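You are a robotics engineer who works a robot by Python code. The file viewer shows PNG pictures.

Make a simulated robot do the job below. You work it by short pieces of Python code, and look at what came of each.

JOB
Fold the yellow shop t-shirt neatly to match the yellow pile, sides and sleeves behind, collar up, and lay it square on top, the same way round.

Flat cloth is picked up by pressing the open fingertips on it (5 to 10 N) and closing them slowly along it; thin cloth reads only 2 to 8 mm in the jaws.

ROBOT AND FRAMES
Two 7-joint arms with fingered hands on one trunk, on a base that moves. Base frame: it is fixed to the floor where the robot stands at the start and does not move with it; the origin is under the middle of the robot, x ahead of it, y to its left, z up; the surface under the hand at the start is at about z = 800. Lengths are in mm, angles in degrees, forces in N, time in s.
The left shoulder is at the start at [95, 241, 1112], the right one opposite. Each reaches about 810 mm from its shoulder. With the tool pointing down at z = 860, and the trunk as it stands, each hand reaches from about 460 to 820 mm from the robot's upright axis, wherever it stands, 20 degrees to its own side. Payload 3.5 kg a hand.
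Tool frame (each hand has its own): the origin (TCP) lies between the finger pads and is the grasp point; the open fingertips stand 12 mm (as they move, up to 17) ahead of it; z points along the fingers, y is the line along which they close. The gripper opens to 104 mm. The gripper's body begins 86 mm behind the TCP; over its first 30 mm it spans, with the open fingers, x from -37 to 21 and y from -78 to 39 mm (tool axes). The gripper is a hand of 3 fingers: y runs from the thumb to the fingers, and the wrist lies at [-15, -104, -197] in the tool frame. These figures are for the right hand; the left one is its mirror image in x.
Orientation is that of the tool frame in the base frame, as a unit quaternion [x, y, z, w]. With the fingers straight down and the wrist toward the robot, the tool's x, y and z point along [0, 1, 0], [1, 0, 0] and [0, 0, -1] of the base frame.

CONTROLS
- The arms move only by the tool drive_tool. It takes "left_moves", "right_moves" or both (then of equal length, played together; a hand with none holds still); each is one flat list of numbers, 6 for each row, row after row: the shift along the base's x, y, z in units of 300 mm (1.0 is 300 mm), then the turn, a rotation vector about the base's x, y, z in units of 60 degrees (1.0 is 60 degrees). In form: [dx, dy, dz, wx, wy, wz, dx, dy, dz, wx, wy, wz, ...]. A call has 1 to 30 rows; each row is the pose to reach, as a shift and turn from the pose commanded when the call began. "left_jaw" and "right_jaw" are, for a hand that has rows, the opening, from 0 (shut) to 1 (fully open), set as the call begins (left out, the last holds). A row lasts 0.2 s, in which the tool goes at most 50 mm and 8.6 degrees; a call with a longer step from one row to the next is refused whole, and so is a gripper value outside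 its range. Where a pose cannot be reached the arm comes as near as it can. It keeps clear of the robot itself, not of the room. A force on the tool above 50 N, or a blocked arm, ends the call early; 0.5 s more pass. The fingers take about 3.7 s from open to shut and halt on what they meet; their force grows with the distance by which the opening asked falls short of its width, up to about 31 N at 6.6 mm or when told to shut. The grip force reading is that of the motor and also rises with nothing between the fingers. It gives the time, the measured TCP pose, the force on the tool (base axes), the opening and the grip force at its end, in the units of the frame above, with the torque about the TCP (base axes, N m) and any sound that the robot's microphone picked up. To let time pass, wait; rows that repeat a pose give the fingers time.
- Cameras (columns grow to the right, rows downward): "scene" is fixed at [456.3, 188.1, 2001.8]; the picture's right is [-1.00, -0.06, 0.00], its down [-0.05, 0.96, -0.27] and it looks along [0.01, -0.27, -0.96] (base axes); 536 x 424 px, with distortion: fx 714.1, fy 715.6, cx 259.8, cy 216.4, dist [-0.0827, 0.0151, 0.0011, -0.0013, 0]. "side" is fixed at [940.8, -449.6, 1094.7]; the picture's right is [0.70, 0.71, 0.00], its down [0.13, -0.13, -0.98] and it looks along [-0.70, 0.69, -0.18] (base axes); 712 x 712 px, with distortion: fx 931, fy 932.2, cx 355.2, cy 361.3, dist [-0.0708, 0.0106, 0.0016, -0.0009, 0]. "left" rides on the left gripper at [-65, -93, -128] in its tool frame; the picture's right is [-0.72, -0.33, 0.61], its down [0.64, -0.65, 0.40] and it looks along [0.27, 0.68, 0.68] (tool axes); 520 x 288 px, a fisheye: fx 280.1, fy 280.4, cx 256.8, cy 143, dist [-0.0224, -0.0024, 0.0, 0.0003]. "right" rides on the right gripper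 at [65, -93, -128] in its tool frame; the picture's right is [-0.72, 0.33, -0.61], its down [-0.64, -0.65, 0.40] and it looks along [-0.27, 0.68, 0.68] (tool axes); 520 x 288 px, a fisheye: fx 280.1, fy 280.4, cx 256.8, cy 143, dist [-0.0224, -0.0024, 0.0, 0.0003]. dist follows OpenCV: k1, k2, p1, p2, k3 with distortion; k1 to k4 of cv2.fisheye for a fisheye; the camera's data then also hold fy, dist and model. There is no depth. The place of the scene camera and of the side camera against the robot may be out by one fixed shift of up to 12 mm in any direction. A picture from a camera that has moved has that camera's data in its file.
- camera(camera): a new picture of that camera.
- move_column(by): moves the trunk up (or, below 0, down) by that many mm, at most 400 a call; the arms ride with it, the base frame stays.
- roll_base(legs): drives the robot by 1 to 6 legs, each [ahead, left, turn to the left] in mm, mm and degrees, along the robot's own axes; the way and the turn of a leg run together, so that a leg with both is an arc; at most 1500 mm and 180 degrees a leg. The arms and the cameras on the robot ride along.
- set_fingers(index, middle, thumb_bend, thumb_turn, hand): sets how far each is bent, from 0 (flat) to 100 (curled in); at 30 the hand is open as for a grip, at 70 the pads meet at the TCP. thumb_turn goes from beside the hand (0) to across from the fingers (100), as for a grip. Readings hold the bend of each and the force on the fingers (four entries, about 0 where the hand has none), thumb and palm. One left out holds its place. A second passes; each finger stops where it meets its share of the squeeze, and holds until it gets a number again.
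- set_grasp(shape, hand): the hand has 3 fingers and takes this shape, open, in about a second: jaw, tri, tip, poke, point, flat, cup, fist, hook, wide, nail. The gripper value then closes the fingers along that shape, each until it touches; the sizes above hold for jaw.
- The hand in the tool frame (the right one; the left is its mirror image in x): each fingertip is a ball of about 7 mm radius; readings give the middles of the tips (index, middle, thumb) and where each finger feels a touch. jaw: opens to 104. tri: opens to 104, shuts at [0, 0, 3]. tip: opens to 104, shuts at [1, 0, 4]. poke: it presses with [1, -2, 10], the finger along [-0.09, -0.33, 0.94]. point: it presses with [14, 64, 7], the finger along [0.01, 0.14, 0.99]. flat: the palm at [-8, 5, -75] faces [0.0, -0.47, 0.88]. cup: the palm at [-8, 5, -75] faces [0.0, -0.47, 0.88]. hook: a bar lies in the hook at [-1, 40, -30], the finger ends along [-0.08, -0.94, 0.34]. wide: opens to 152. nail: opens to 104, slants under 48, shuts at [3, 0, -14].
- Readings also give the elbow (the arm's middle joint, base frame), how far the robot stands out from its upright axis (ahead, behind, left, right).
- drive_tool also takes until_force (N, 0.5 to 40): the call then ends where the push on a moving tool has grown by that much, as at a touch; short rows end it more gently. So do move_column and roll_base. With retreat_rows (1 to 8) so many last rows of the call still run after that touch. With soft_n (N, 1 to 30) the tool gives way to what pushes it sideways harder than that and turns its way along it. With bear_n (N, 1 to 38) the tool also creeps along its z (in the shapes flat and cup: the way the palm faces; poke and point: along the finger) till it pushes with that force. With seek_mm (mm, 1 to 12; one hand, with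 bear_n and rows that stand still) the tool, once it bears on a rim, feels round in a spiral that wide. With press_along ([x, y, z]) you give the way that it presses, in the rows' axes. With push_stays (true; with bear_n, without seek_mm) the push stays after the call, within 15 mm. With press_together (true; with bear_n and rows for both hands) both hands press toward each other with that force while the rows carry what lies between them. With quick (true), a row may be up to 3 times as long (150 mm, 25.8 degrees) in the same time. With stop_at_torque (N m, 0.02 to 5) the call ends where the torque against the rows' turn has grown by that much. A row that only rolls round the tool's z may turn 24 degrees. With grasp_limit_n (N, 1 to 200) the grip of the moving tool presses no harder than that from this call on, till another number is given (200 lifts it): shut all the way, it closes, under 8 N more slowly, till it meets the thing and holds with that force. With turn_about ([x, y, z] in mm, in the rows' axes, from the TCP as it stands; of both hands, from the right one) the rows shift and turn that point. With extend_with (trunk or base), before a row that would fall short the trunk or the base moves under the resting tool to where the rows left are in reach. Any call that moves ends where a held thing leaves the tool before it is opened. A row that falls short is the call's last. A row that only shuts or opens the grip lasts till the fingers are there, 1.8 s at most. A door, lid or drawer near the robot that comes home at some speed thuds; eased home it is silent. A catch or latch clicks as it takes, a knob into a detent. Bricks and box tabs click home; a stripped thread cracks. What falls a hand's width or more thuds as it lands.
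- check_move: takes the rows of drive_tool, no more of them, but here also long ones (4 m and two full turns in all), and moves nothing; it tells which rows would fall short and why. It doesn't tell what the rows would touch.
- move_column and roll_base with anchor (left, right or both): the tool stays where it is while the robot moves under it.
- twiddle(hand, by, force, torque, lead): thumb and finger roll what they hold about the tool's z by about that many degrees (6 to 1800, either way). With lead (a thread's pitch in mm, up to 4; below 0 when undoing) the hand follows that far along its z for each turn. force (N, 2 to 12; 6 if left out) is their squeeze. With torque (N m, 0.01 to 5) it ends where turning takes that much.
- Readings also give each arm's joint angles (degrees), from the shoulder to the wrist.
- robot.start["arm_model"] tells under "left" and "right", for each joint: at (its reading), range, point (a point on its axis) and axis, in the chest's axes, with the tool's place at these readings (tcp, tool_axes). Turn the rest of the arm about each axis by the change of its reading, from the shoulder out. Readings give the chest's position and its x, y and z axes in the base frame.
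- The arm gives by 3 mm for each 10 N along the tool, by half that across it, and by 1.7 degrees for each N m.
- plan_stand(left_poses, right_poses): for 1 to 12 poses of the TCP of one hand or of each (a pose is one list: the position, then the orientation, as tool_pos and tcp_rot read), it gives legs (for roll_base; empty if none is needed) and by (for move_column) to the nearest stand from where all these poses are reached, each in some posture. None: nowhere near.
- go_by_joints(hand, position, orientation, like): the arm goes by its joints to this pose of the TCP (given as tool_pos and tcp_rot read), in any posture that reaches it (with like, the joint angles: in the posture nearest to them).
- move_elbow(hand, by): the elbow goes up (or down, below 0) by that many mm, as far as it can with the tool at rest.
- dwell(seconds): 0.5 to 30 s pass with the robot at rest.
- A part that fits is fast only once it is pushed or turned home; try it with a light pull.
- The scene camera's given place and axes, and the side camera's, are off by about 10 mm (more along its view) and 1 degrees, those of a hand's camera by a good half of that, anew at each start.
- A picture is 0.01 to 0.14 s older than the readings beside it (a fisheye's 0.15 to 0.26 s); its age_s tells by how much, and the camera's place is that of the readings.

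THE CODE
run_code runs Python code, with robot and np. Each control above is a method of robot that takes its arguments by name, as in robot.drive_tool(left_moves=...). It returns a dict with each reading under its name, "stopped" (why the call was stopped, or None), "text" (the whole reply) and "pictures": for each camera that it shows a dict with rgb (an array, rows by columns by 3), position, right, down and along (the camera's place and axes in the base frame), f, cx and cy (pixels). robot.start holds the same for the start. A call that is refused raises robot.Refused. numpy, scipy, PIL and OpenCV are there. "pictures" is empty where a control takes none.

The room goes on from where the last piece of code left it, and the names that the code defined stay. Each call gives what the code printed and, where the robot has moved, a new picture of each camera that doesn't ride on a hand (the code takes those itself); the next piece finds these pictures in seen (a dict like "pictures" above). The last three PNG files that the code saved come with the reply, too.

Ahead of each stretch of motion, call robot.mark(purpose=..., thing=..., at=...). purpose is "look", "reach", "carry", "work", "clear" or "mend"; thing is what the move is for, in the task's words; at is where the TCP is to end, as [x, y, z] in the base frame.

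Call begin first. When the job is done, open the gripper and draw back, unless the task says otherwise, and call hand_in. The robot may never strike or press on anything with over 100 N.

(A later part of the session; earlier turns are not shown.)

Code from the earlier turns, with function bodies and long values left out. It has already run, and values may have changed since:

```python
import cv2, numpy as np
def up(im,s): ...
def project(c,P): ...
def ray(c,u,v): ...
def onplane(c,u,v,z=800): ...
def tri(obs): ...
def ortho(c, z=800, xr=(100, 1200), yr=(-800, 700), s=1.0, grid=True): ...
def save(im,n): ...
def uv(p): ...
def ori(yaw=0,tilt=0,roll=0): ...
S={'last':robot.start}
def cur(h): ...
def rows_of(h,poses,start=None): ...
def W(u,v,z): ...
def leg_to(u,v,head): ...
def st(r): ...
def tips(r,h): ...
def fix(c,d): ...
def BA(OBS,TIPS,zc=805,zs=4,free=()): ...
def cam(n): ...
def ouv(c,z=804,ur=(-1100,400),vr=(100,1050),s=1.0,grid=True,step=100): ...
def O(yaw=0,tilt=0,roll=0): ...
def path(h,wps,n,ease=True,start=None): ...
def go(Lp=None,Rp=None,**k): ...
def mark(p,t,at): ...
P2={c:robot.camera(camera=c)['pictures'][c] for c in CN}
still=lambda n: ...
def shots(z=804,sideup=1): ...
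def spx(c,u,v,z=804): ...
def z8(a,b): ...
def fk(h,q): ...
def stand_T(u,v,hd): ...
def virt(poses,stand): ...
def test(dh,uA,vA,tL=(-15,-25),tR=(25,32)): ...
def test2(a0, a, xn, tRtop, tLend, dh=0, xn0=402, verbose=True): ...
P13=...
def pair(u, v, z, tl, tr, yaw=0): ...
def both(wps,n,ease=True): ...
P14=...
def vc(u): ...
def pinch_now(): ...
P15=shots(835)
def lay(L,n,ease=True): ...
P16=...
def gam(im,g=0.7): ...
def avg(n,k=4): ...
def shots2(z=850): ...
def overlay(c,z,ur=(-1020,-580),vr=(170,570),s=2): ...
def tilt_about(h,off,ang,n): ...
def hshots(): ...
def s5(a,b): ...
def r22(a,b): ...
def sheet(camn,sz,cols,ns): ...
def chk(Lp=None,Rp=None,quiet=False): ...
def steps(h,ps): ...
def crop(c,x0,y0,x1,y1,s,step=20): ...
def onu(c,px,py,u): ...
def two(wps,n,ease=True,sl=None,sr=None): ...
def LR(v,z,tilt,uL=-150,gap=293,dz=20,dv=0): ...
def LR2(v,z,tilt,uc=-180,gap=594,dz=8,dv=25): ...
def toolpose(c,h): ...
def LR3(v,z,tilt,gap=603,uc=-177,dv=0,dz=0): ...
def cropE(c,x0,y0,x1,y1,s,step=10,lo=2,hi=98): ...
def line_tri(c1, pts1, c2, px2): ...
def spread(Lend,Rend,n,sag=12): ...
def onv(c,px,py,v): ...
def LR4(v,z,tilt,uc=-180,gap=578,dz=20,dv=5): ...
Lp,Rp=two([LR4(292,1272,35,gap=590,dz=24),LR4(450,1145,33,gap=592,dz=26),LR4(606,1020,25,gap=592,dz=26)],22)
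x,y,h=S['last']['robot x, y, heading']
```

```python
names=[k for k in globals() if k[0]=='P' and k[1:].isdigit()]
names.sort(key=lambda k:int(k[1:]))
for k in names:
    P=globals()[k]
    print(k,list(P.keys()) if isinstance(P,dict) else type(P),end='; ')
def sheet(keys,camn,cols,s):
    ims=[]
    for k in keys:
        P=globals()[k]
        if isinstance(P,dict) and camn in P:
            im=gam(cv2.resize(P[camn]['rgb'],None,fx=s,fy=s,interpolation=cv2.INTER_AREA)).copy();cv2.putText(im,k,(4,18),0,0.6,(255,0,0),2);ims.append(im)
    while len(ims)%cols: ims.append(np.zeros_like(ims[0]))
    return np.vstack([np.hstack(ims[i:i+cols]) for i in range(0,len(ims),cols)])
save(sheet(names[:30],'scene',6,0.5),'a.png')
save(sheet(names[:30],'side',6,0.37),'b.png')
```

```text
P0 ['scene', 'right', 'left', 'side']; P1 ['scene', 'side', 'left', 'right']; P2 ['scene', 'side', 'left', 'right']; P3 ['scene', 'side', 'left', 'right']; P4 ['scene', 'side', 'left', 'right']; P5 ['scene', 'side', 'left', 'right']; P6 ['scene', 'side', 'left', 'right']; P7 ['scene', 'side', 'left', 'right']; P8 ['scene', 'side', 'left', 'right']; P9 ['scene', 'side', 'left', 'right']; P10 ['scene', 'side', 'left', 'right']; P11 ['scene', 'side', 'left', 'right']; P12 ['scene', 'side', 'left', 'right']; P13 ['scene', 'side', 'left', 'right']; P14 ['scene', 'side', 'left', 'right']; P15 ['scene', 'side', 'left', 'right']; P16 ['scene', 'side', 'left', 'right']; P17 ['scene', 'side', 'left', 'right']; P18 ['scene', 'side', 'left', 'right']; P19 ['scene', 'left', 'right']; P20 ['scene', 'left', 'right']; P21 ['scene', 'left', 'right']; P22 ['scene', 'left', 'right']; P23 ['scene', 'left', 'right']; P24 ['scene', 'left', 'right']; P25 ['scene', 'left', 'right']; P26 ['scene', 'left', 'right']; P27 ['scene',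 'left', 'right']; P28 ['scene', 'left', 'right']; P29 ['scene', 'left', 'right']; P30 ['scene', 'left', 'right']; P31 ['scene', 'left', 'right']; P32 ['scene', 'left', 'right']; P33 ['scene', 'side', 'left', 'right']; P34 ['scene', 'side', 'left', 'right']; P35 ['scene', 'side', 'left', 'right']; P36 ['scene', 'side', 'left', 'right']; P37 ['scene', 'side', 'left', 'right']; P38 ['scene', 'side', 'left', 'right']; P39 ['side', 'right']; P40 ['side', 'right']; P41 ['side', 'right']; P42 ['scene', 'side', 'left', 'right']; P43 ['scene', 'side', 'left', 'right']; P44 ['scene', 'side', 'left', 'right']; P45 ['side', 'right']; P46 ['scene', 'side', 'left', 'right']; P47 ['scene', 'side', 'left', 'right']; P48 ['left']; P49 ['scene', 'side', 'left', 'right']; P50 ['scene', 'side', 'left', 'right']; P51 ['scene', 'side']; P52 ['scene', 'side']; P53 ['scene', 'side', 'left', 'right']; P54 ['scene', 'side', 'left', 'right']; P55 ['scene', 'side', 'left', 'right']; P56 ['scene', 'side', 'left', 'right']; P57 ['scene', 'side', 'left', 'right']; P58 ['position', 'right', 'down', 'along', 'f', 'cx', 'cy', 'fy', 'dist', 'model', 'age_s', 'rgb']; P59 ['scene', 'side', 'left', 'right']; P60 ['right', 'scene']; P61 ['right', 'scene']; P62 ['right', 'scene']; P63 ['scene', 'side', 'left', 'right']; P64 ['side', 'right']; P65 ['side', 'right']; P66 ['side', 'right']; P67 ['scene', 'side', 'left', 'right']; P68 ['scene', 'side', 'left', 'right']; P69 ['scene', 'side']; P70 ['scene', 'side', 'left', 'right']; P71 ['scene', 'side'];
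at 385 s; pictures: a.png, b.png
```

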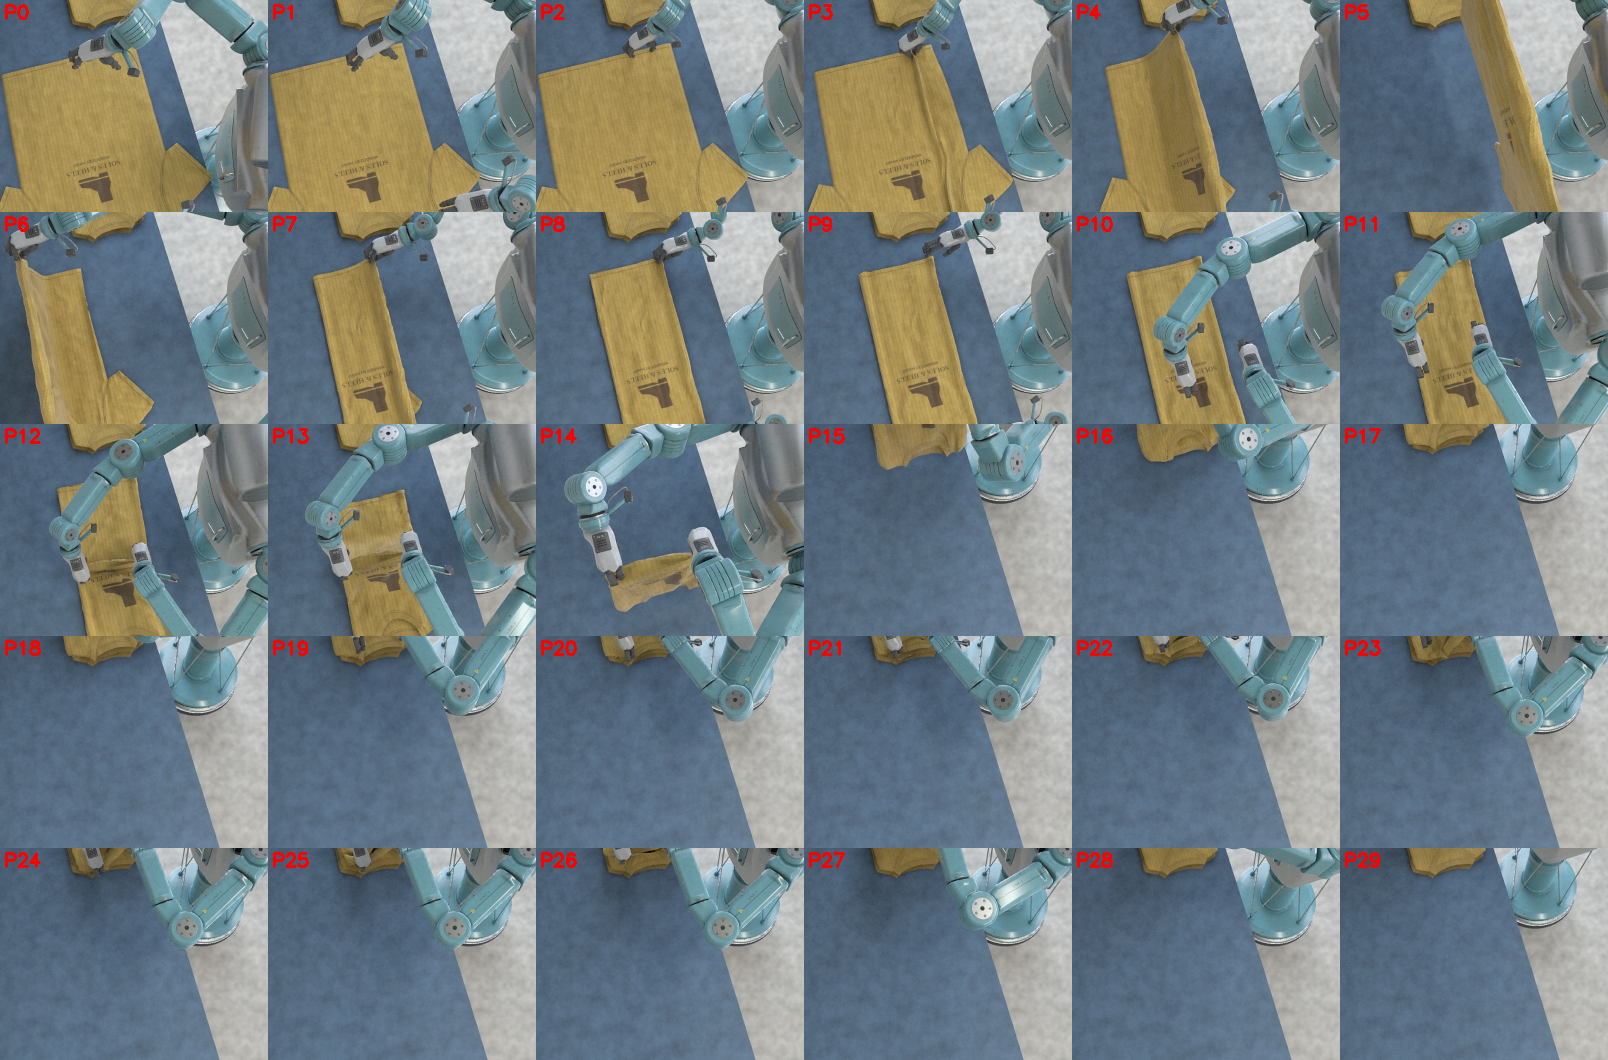

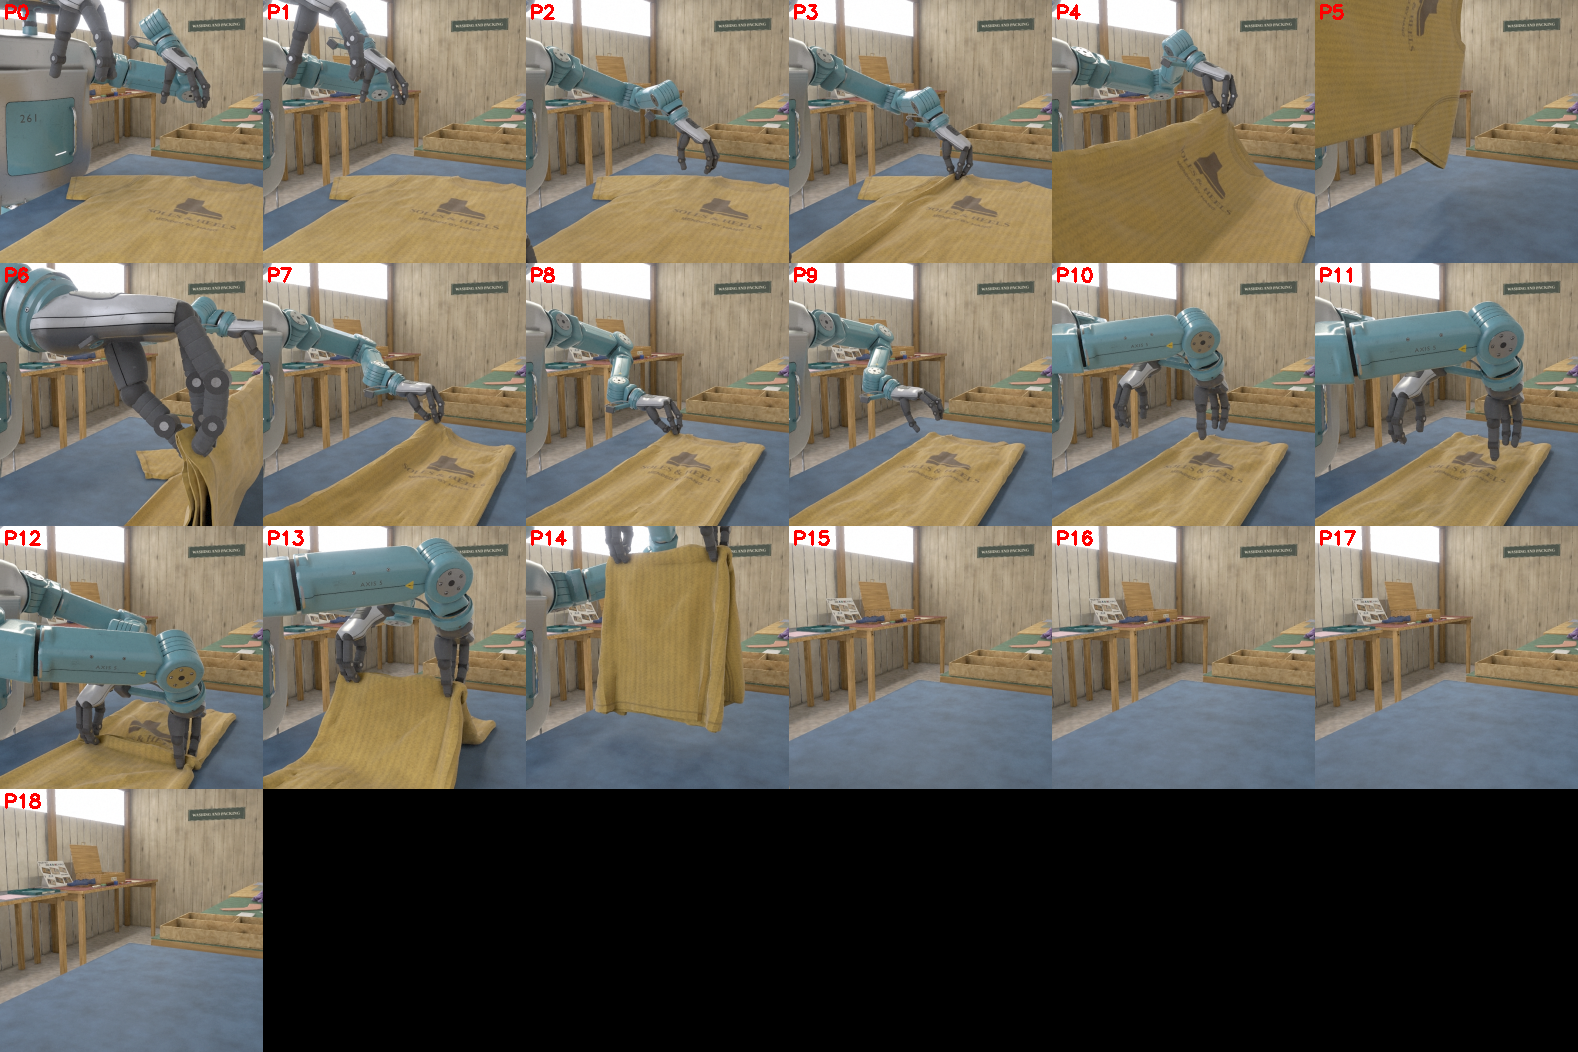

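```python
a=np.hstack([gam(P13['side']['rgb']),gam(P14['side']['rgb'])])
save(a,'a.png')
b=np.vstack([np.hstack([gam(up(P13['scene']['rgb'],1.4)),gam(up(P14['scene']['rgb'],1.4))]),np.hstack([gam(up(P15['scene']['rgb'][0:212,0:536],1.4)),gam(up(P16['scene']['rgb'][0:212,0:536],1.4))])])
save(b,'b.png')
def sheet2(lst,cols,s):
    ims=[]
    for k,cn in lst:
        im=gam(up(globals()[k][cn]['rgb'],s)).copy();cv2.putText(im,k+cn[0],(4,18),0,0.6,(255,0,0),2);ims.append(im)
    while len(ims)%cols: ims.append(np.zeros_like(ims[0]))
    return np.vstack([np.hstack(ims[i:i+cols]) for i in range(0,len(ims),cols)])
save(sheet2([(k,c) for k in ('P16','P17','P18','P19','P20','P28') for c in ('left','right')],4,0.85),'c.png')
```

```text
at 385 s; pictures: a.png, b.png, c.png
```

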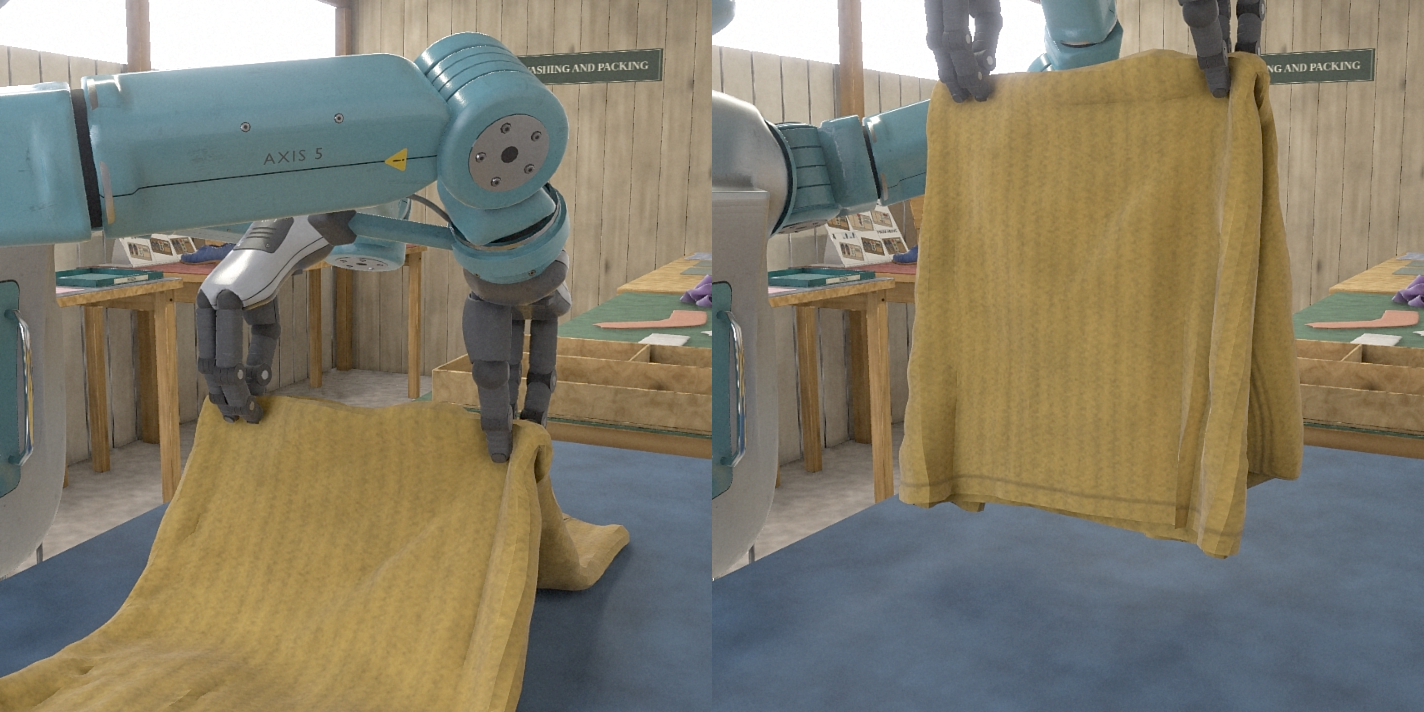

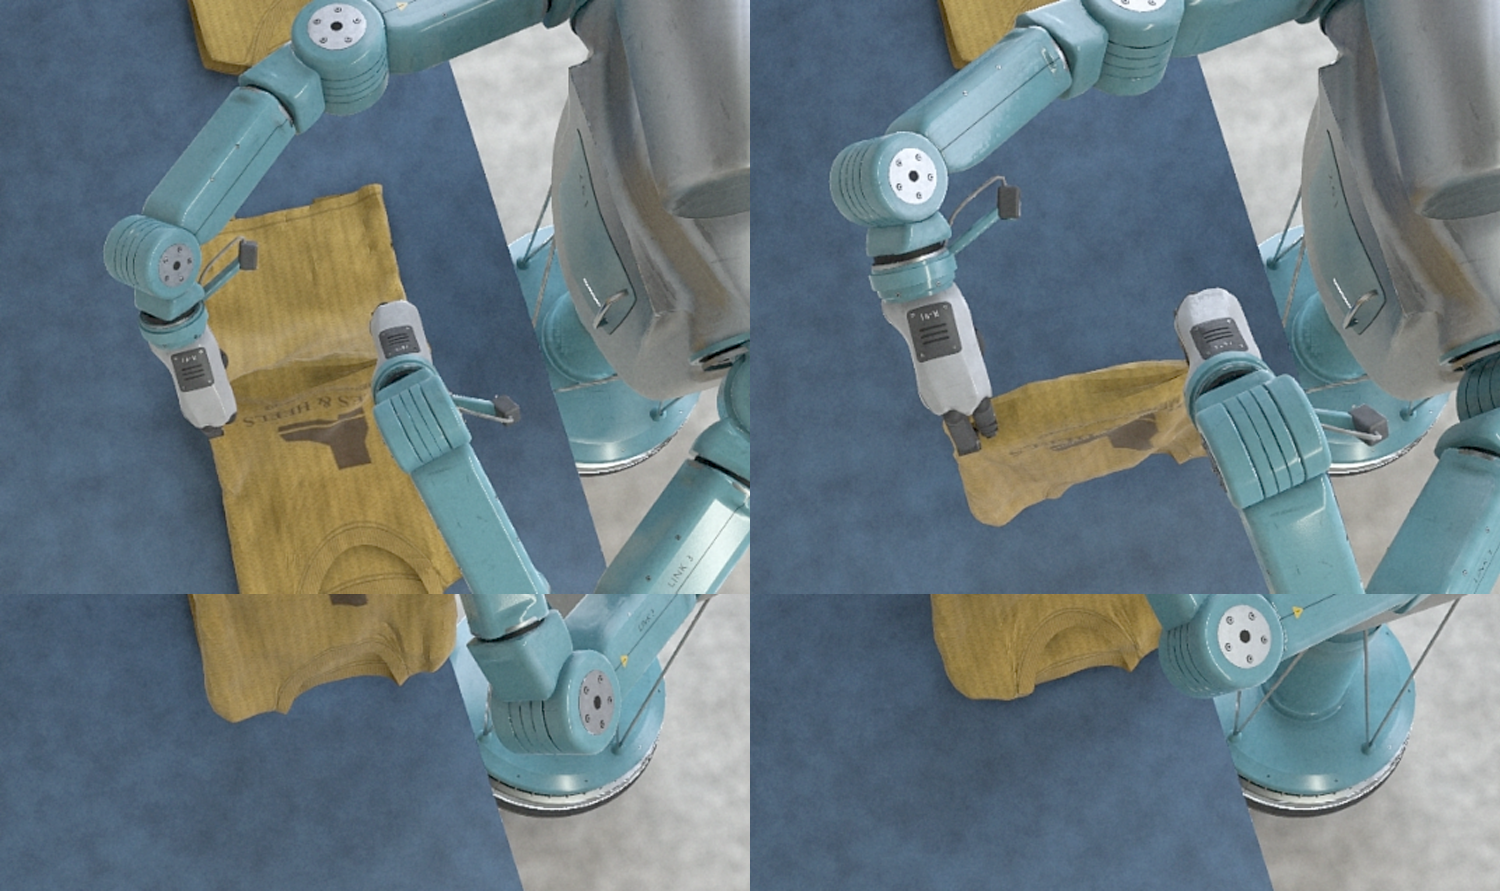

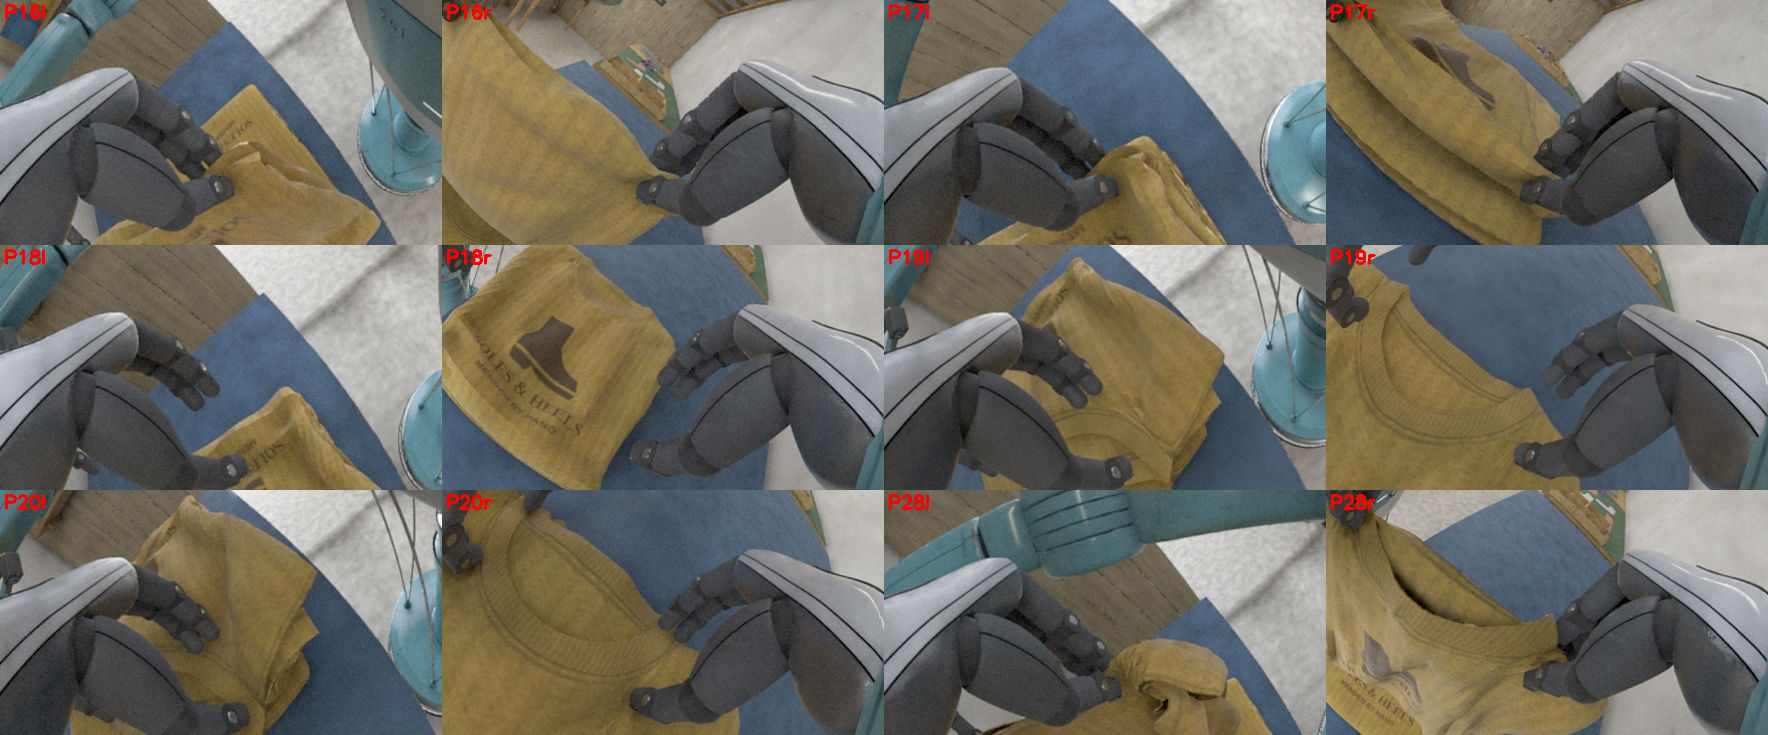

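```python
leg=leg_to(-195,-30,19.5);print(leg)
mark('mend','yellow t-shirt: lay it face up',W(-476,822,855))
st(robot.roll_base(legs=[leg],anchor='both'))
x,y,h=S['last']['robot x, y, heading'];print(uv(np.array([x,y,0])),h)
for tilt in (30,38,45):
    for vv in (815,825,835,845):
        wp=[LR4(690,935,30,gap=592,dz=22,dv=15),LR4(vv-48,852,tilt,gap=590,dz=0,dv=48)]
        print(tilt,vv,chk([w[0] for w in wp],[w[1] for w in wp],quiet=True))
```

```text
[164.79110529762622, -12.317959968269529, 1.8000000000000007]
t 389.6 stopped None
  left uvz [ 113.3  608.9 1020.4] F(uvz) [-0.5  1.5 -1.3] w 0.0 g 31.1 ff [0.1, 0.1, 0.0, 0.0, 0.0, 0.0]
  right uvz [-478.3  611.8 1046.7] F(uvz) [ 2.1  0.8 -1.6] w 0.0 g 31.0 ff [0.1, 0.0, 0.0, 0.0, 0.0, 0.1]
[-195.6  -28.2    0. ] 19.4
30 815 True
30 825 True
30 835 False
30 845 False
38 815 True
38 825 True
38 835 False
38 845 False
45 815 True
45 825 True
45 835 True
45 845 False
at 390 s; pictures: scene, side
```

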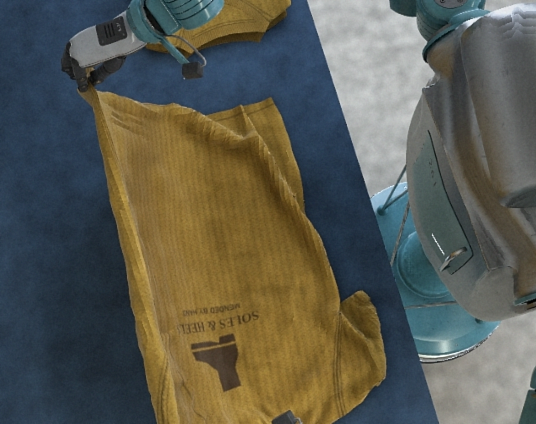

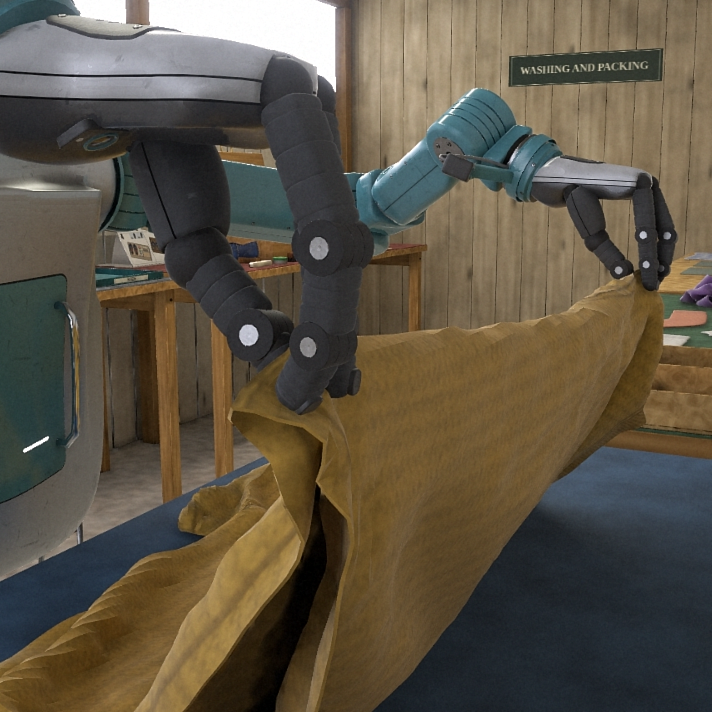

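```python
Lp,Rp=two([LR4(690,925,30,gap=592,dz=22,dv=22),LR4(750,860,32,gap=590,dz=4,dv=42),LR4(777,846,32,gap=590,dz=0,dv=48)],14)
print(steps('left',Lp),steps('right',Rp))
if chk(Lp,Rp):
    go(Lp,Rp)
    P72={n:avg(n,3) for n in ('scene','side','left','right')}
    save(gam(ouv(P72['scene'],z=804,ur=(-700,250),vr=(160,900),s=1.2,step=50)),'a.png')
```

```text
(np.float64(21.9), np.float64(0.9)) (np.float64(26.5), np.float64(0.9))
   every row is in reach
t 394.0 stopped None
  left uvz [114.6 776.8 846.3] F(uvz) [-0.3  1.  -0.6] w 0.0 g 30.3 ff [0.1, 0.1, 0.1, 0.1, 0.0, 0.0]
  right uvz [-474.7  824.6  846.3] F(uvz) [ 2.4  0.9 -2.6] w 0.0 g 31.2 ff [0.0, 0.1, 0.0, 0.1, 0.0, 0.1]
at 394 s; pictures: scene, side, a.png
```

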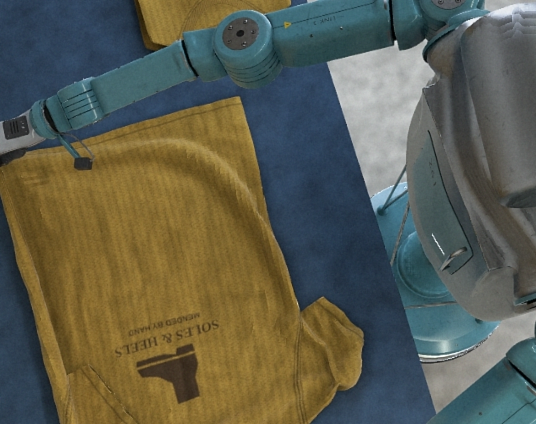

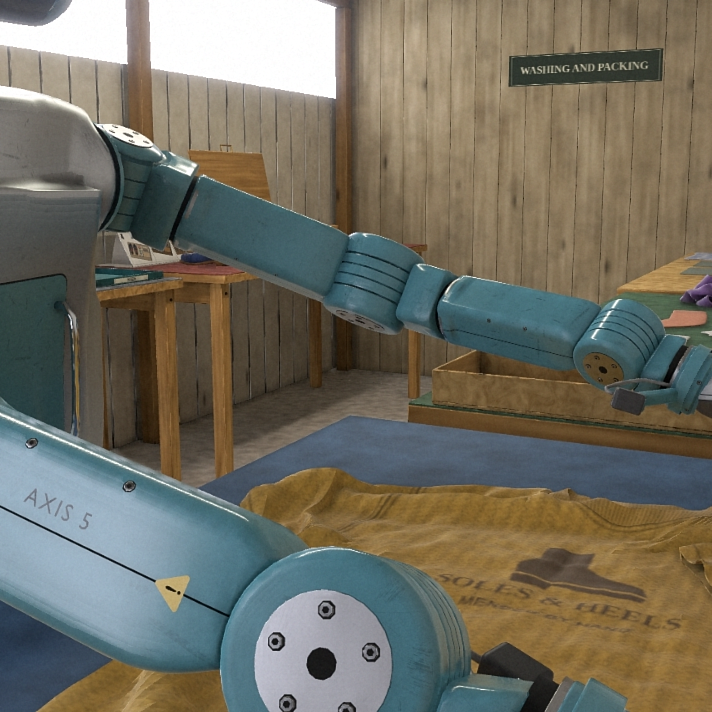

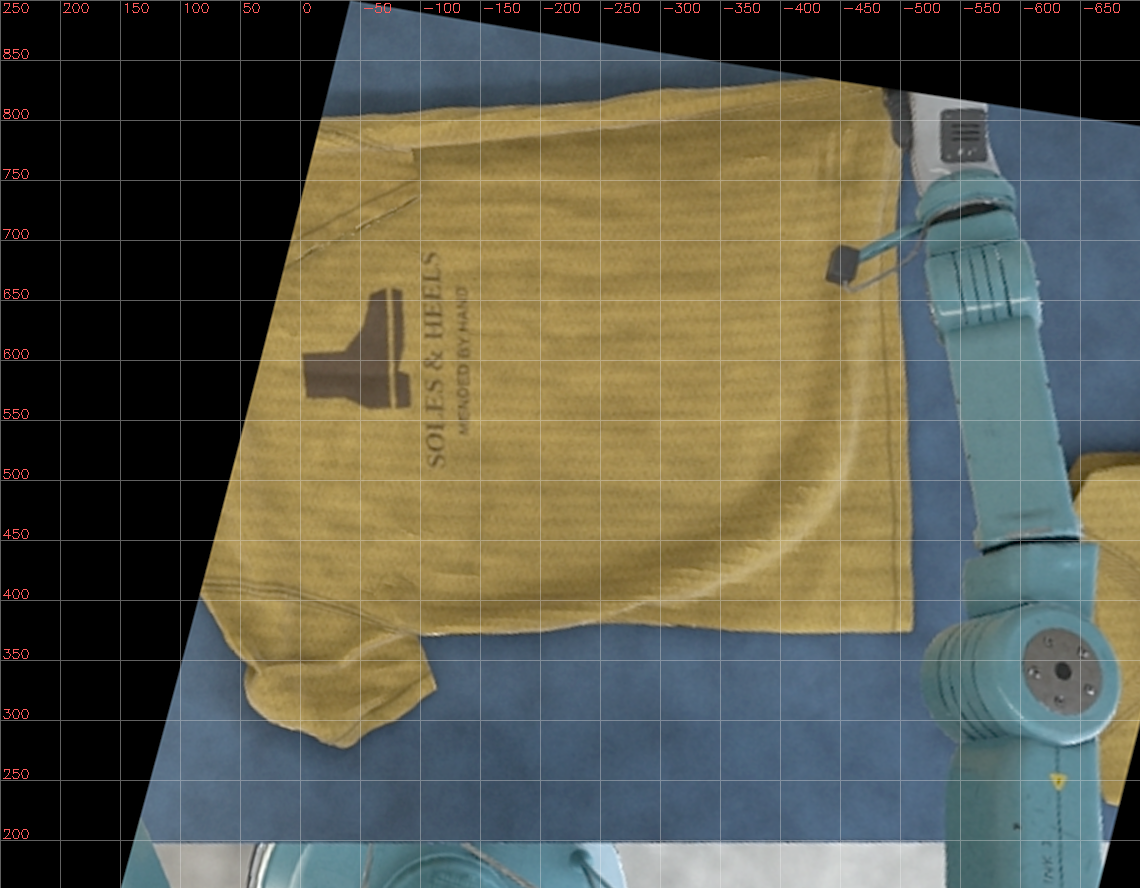

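```python
Sc=avg('scene',10)
def enh(im,lo=40,hi=170): 
    g=im.astype(float)[...,0];return np.clip((g-lo)/(hi-lo)*255,0,255).astype(np.uint8)
a=ouv(Sc,z=804,ur=(-560,120),vr=(250,860),s=1.5,step=50)
b=ouv(P2['scene'],z=804,ur=(-560,120),vr=(130,760),s=1.5,step=50)
save(gam(a),'a.png');save(gam(b),'b.png')
save(gam(np.vstack([up(P72['left']['rgb'],2.2),up(P72['right']['rgb'],2.2)])),'h.png')
```

```text
at 394 s; pictures: a.png, b.png, h.png
```

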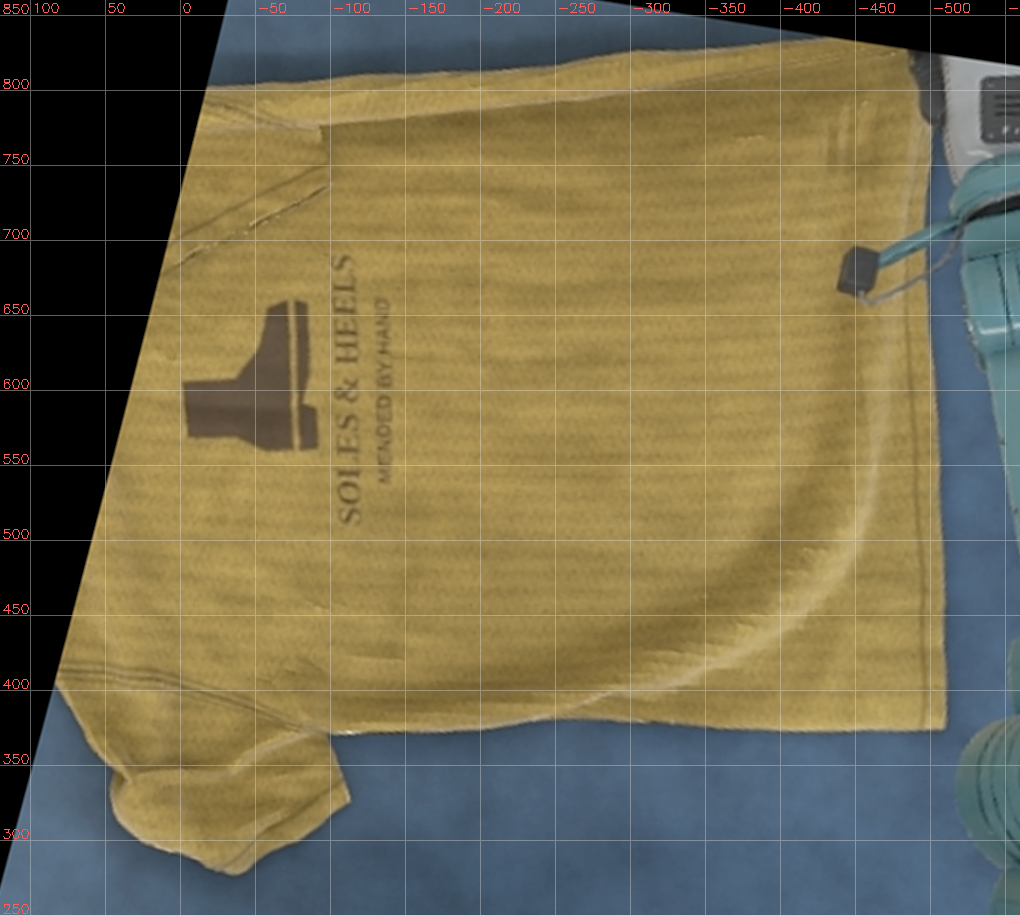

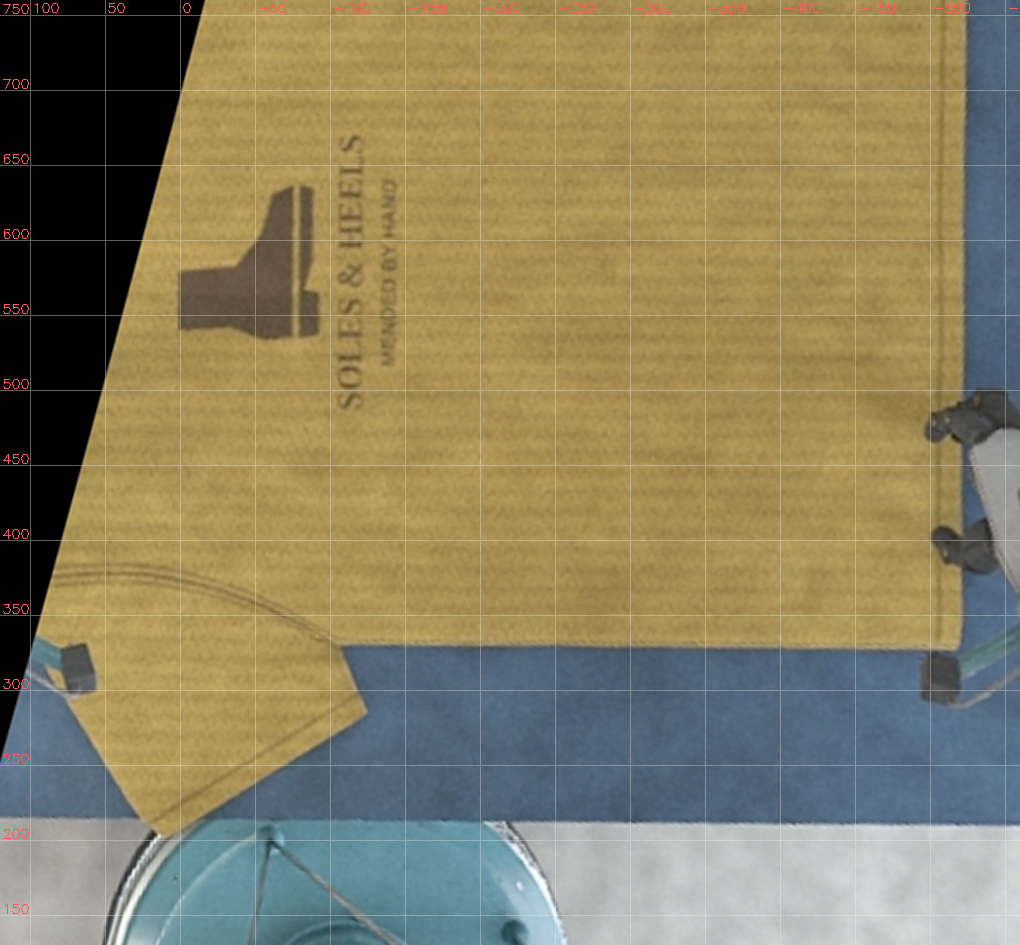

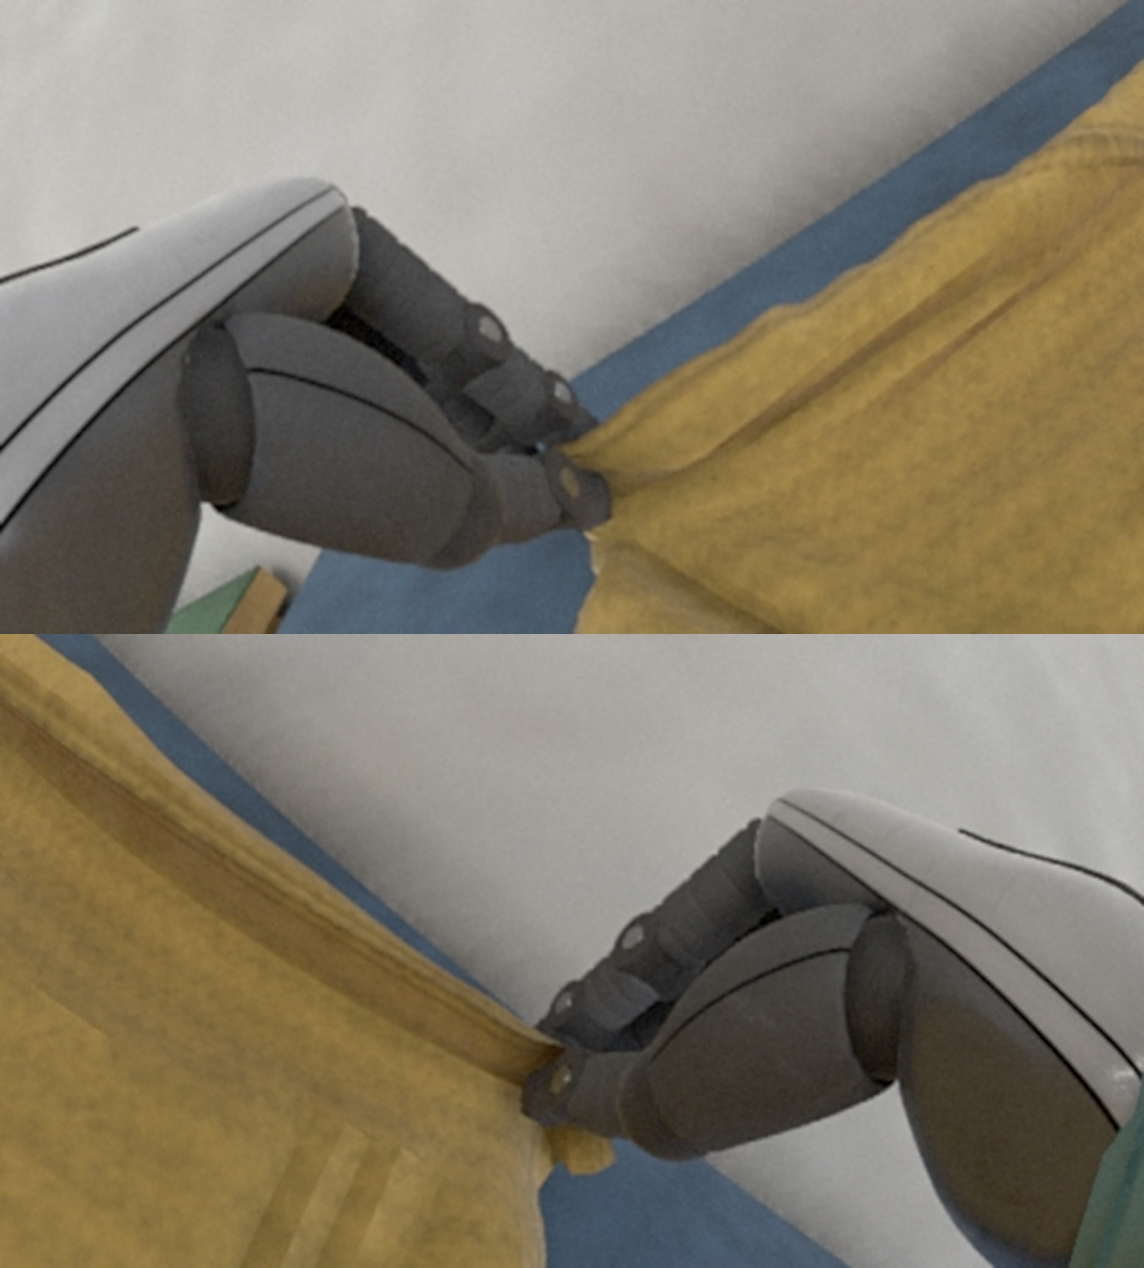

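```python
mark('clear','yellow t-shirt',W(-474,800,940))
pl,ql=cur('left');pr,qr=cur('right')
Lh=[(pl,ql)]*4;Rh=[(pr,qr)]*4
Lp=Lh+path('left',[(W(116,775,890),O(0,28,-5)),(W(122,735,945),O(0,15,0))],8)
Rp=Rh+path('right',[(W(-476,820,890),O(0,28,0)),(W(-470,765,945),O(0,15,0))],8)
if chk(Lp,Rp):
    go(Lp,Rp,left_jaw=0.52,right_jaw=0.52)
    P73={n:avg(n,2) for n in ('scene','side','left','right')}
    mark('reach','yellow t-shirt: near fold line',W(-460,480,816))
    st(robot.roll_base(legs=[leg_to(-172,-190,18.2)]))
    x,y,h=S['last']['robot x, y, heading'];print(uv(np.array([x,y,0])),h)
    P74={n:avg(n,5) for n in ('scene','side','left','right')}
    save(gam(ouv(P74['scene'],z=804,ur=(-700,250),vr=(160,900),s=1.2,step=50)),'a.png')
    save(gam(np.vstack([up(P74['left']['rgb'],2.2),up(P74['right']['rgb'],2.2)])),'h.png')
```

```text
every row is in reach
t 397.9 stopped None
  left uvz [122.5 733.7 944.4] F(uvz) [-0.4  1.6 -1.2] w 53.8 g 0.0 ff [0.0, 0.1, 0.1, 0.0, 0.0, 0.1]
  right uvz [-470.8  765.6  944.4] F(uvz) [ 1.1 -0.4 -0.8] w 53.8 g 0.1 ff [0.0, 0.0, 0.0, 0.0, 0.1, 0.0]
t 399.8 stopped None
  left uvz [126.8 584.2 944.2] F(uvz) [-0.2  1.6 -0.9] w 53.8 g 0.1 ff [0.0, 0.0, 0.0, 0.1, 0.0, 0.0]
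  right uvz [-466.9  600.9  944.6] F(uvz) [ 0.7  0.5 -1.1] w 53.8 g 0.0 ff [0.0, 0.1, 0.1, 0.0, 0.0, 0.0]
[-169.2 -186.4    0. ] 17.8
at 400 s; pictures: scene, side, a.png, h.png
```

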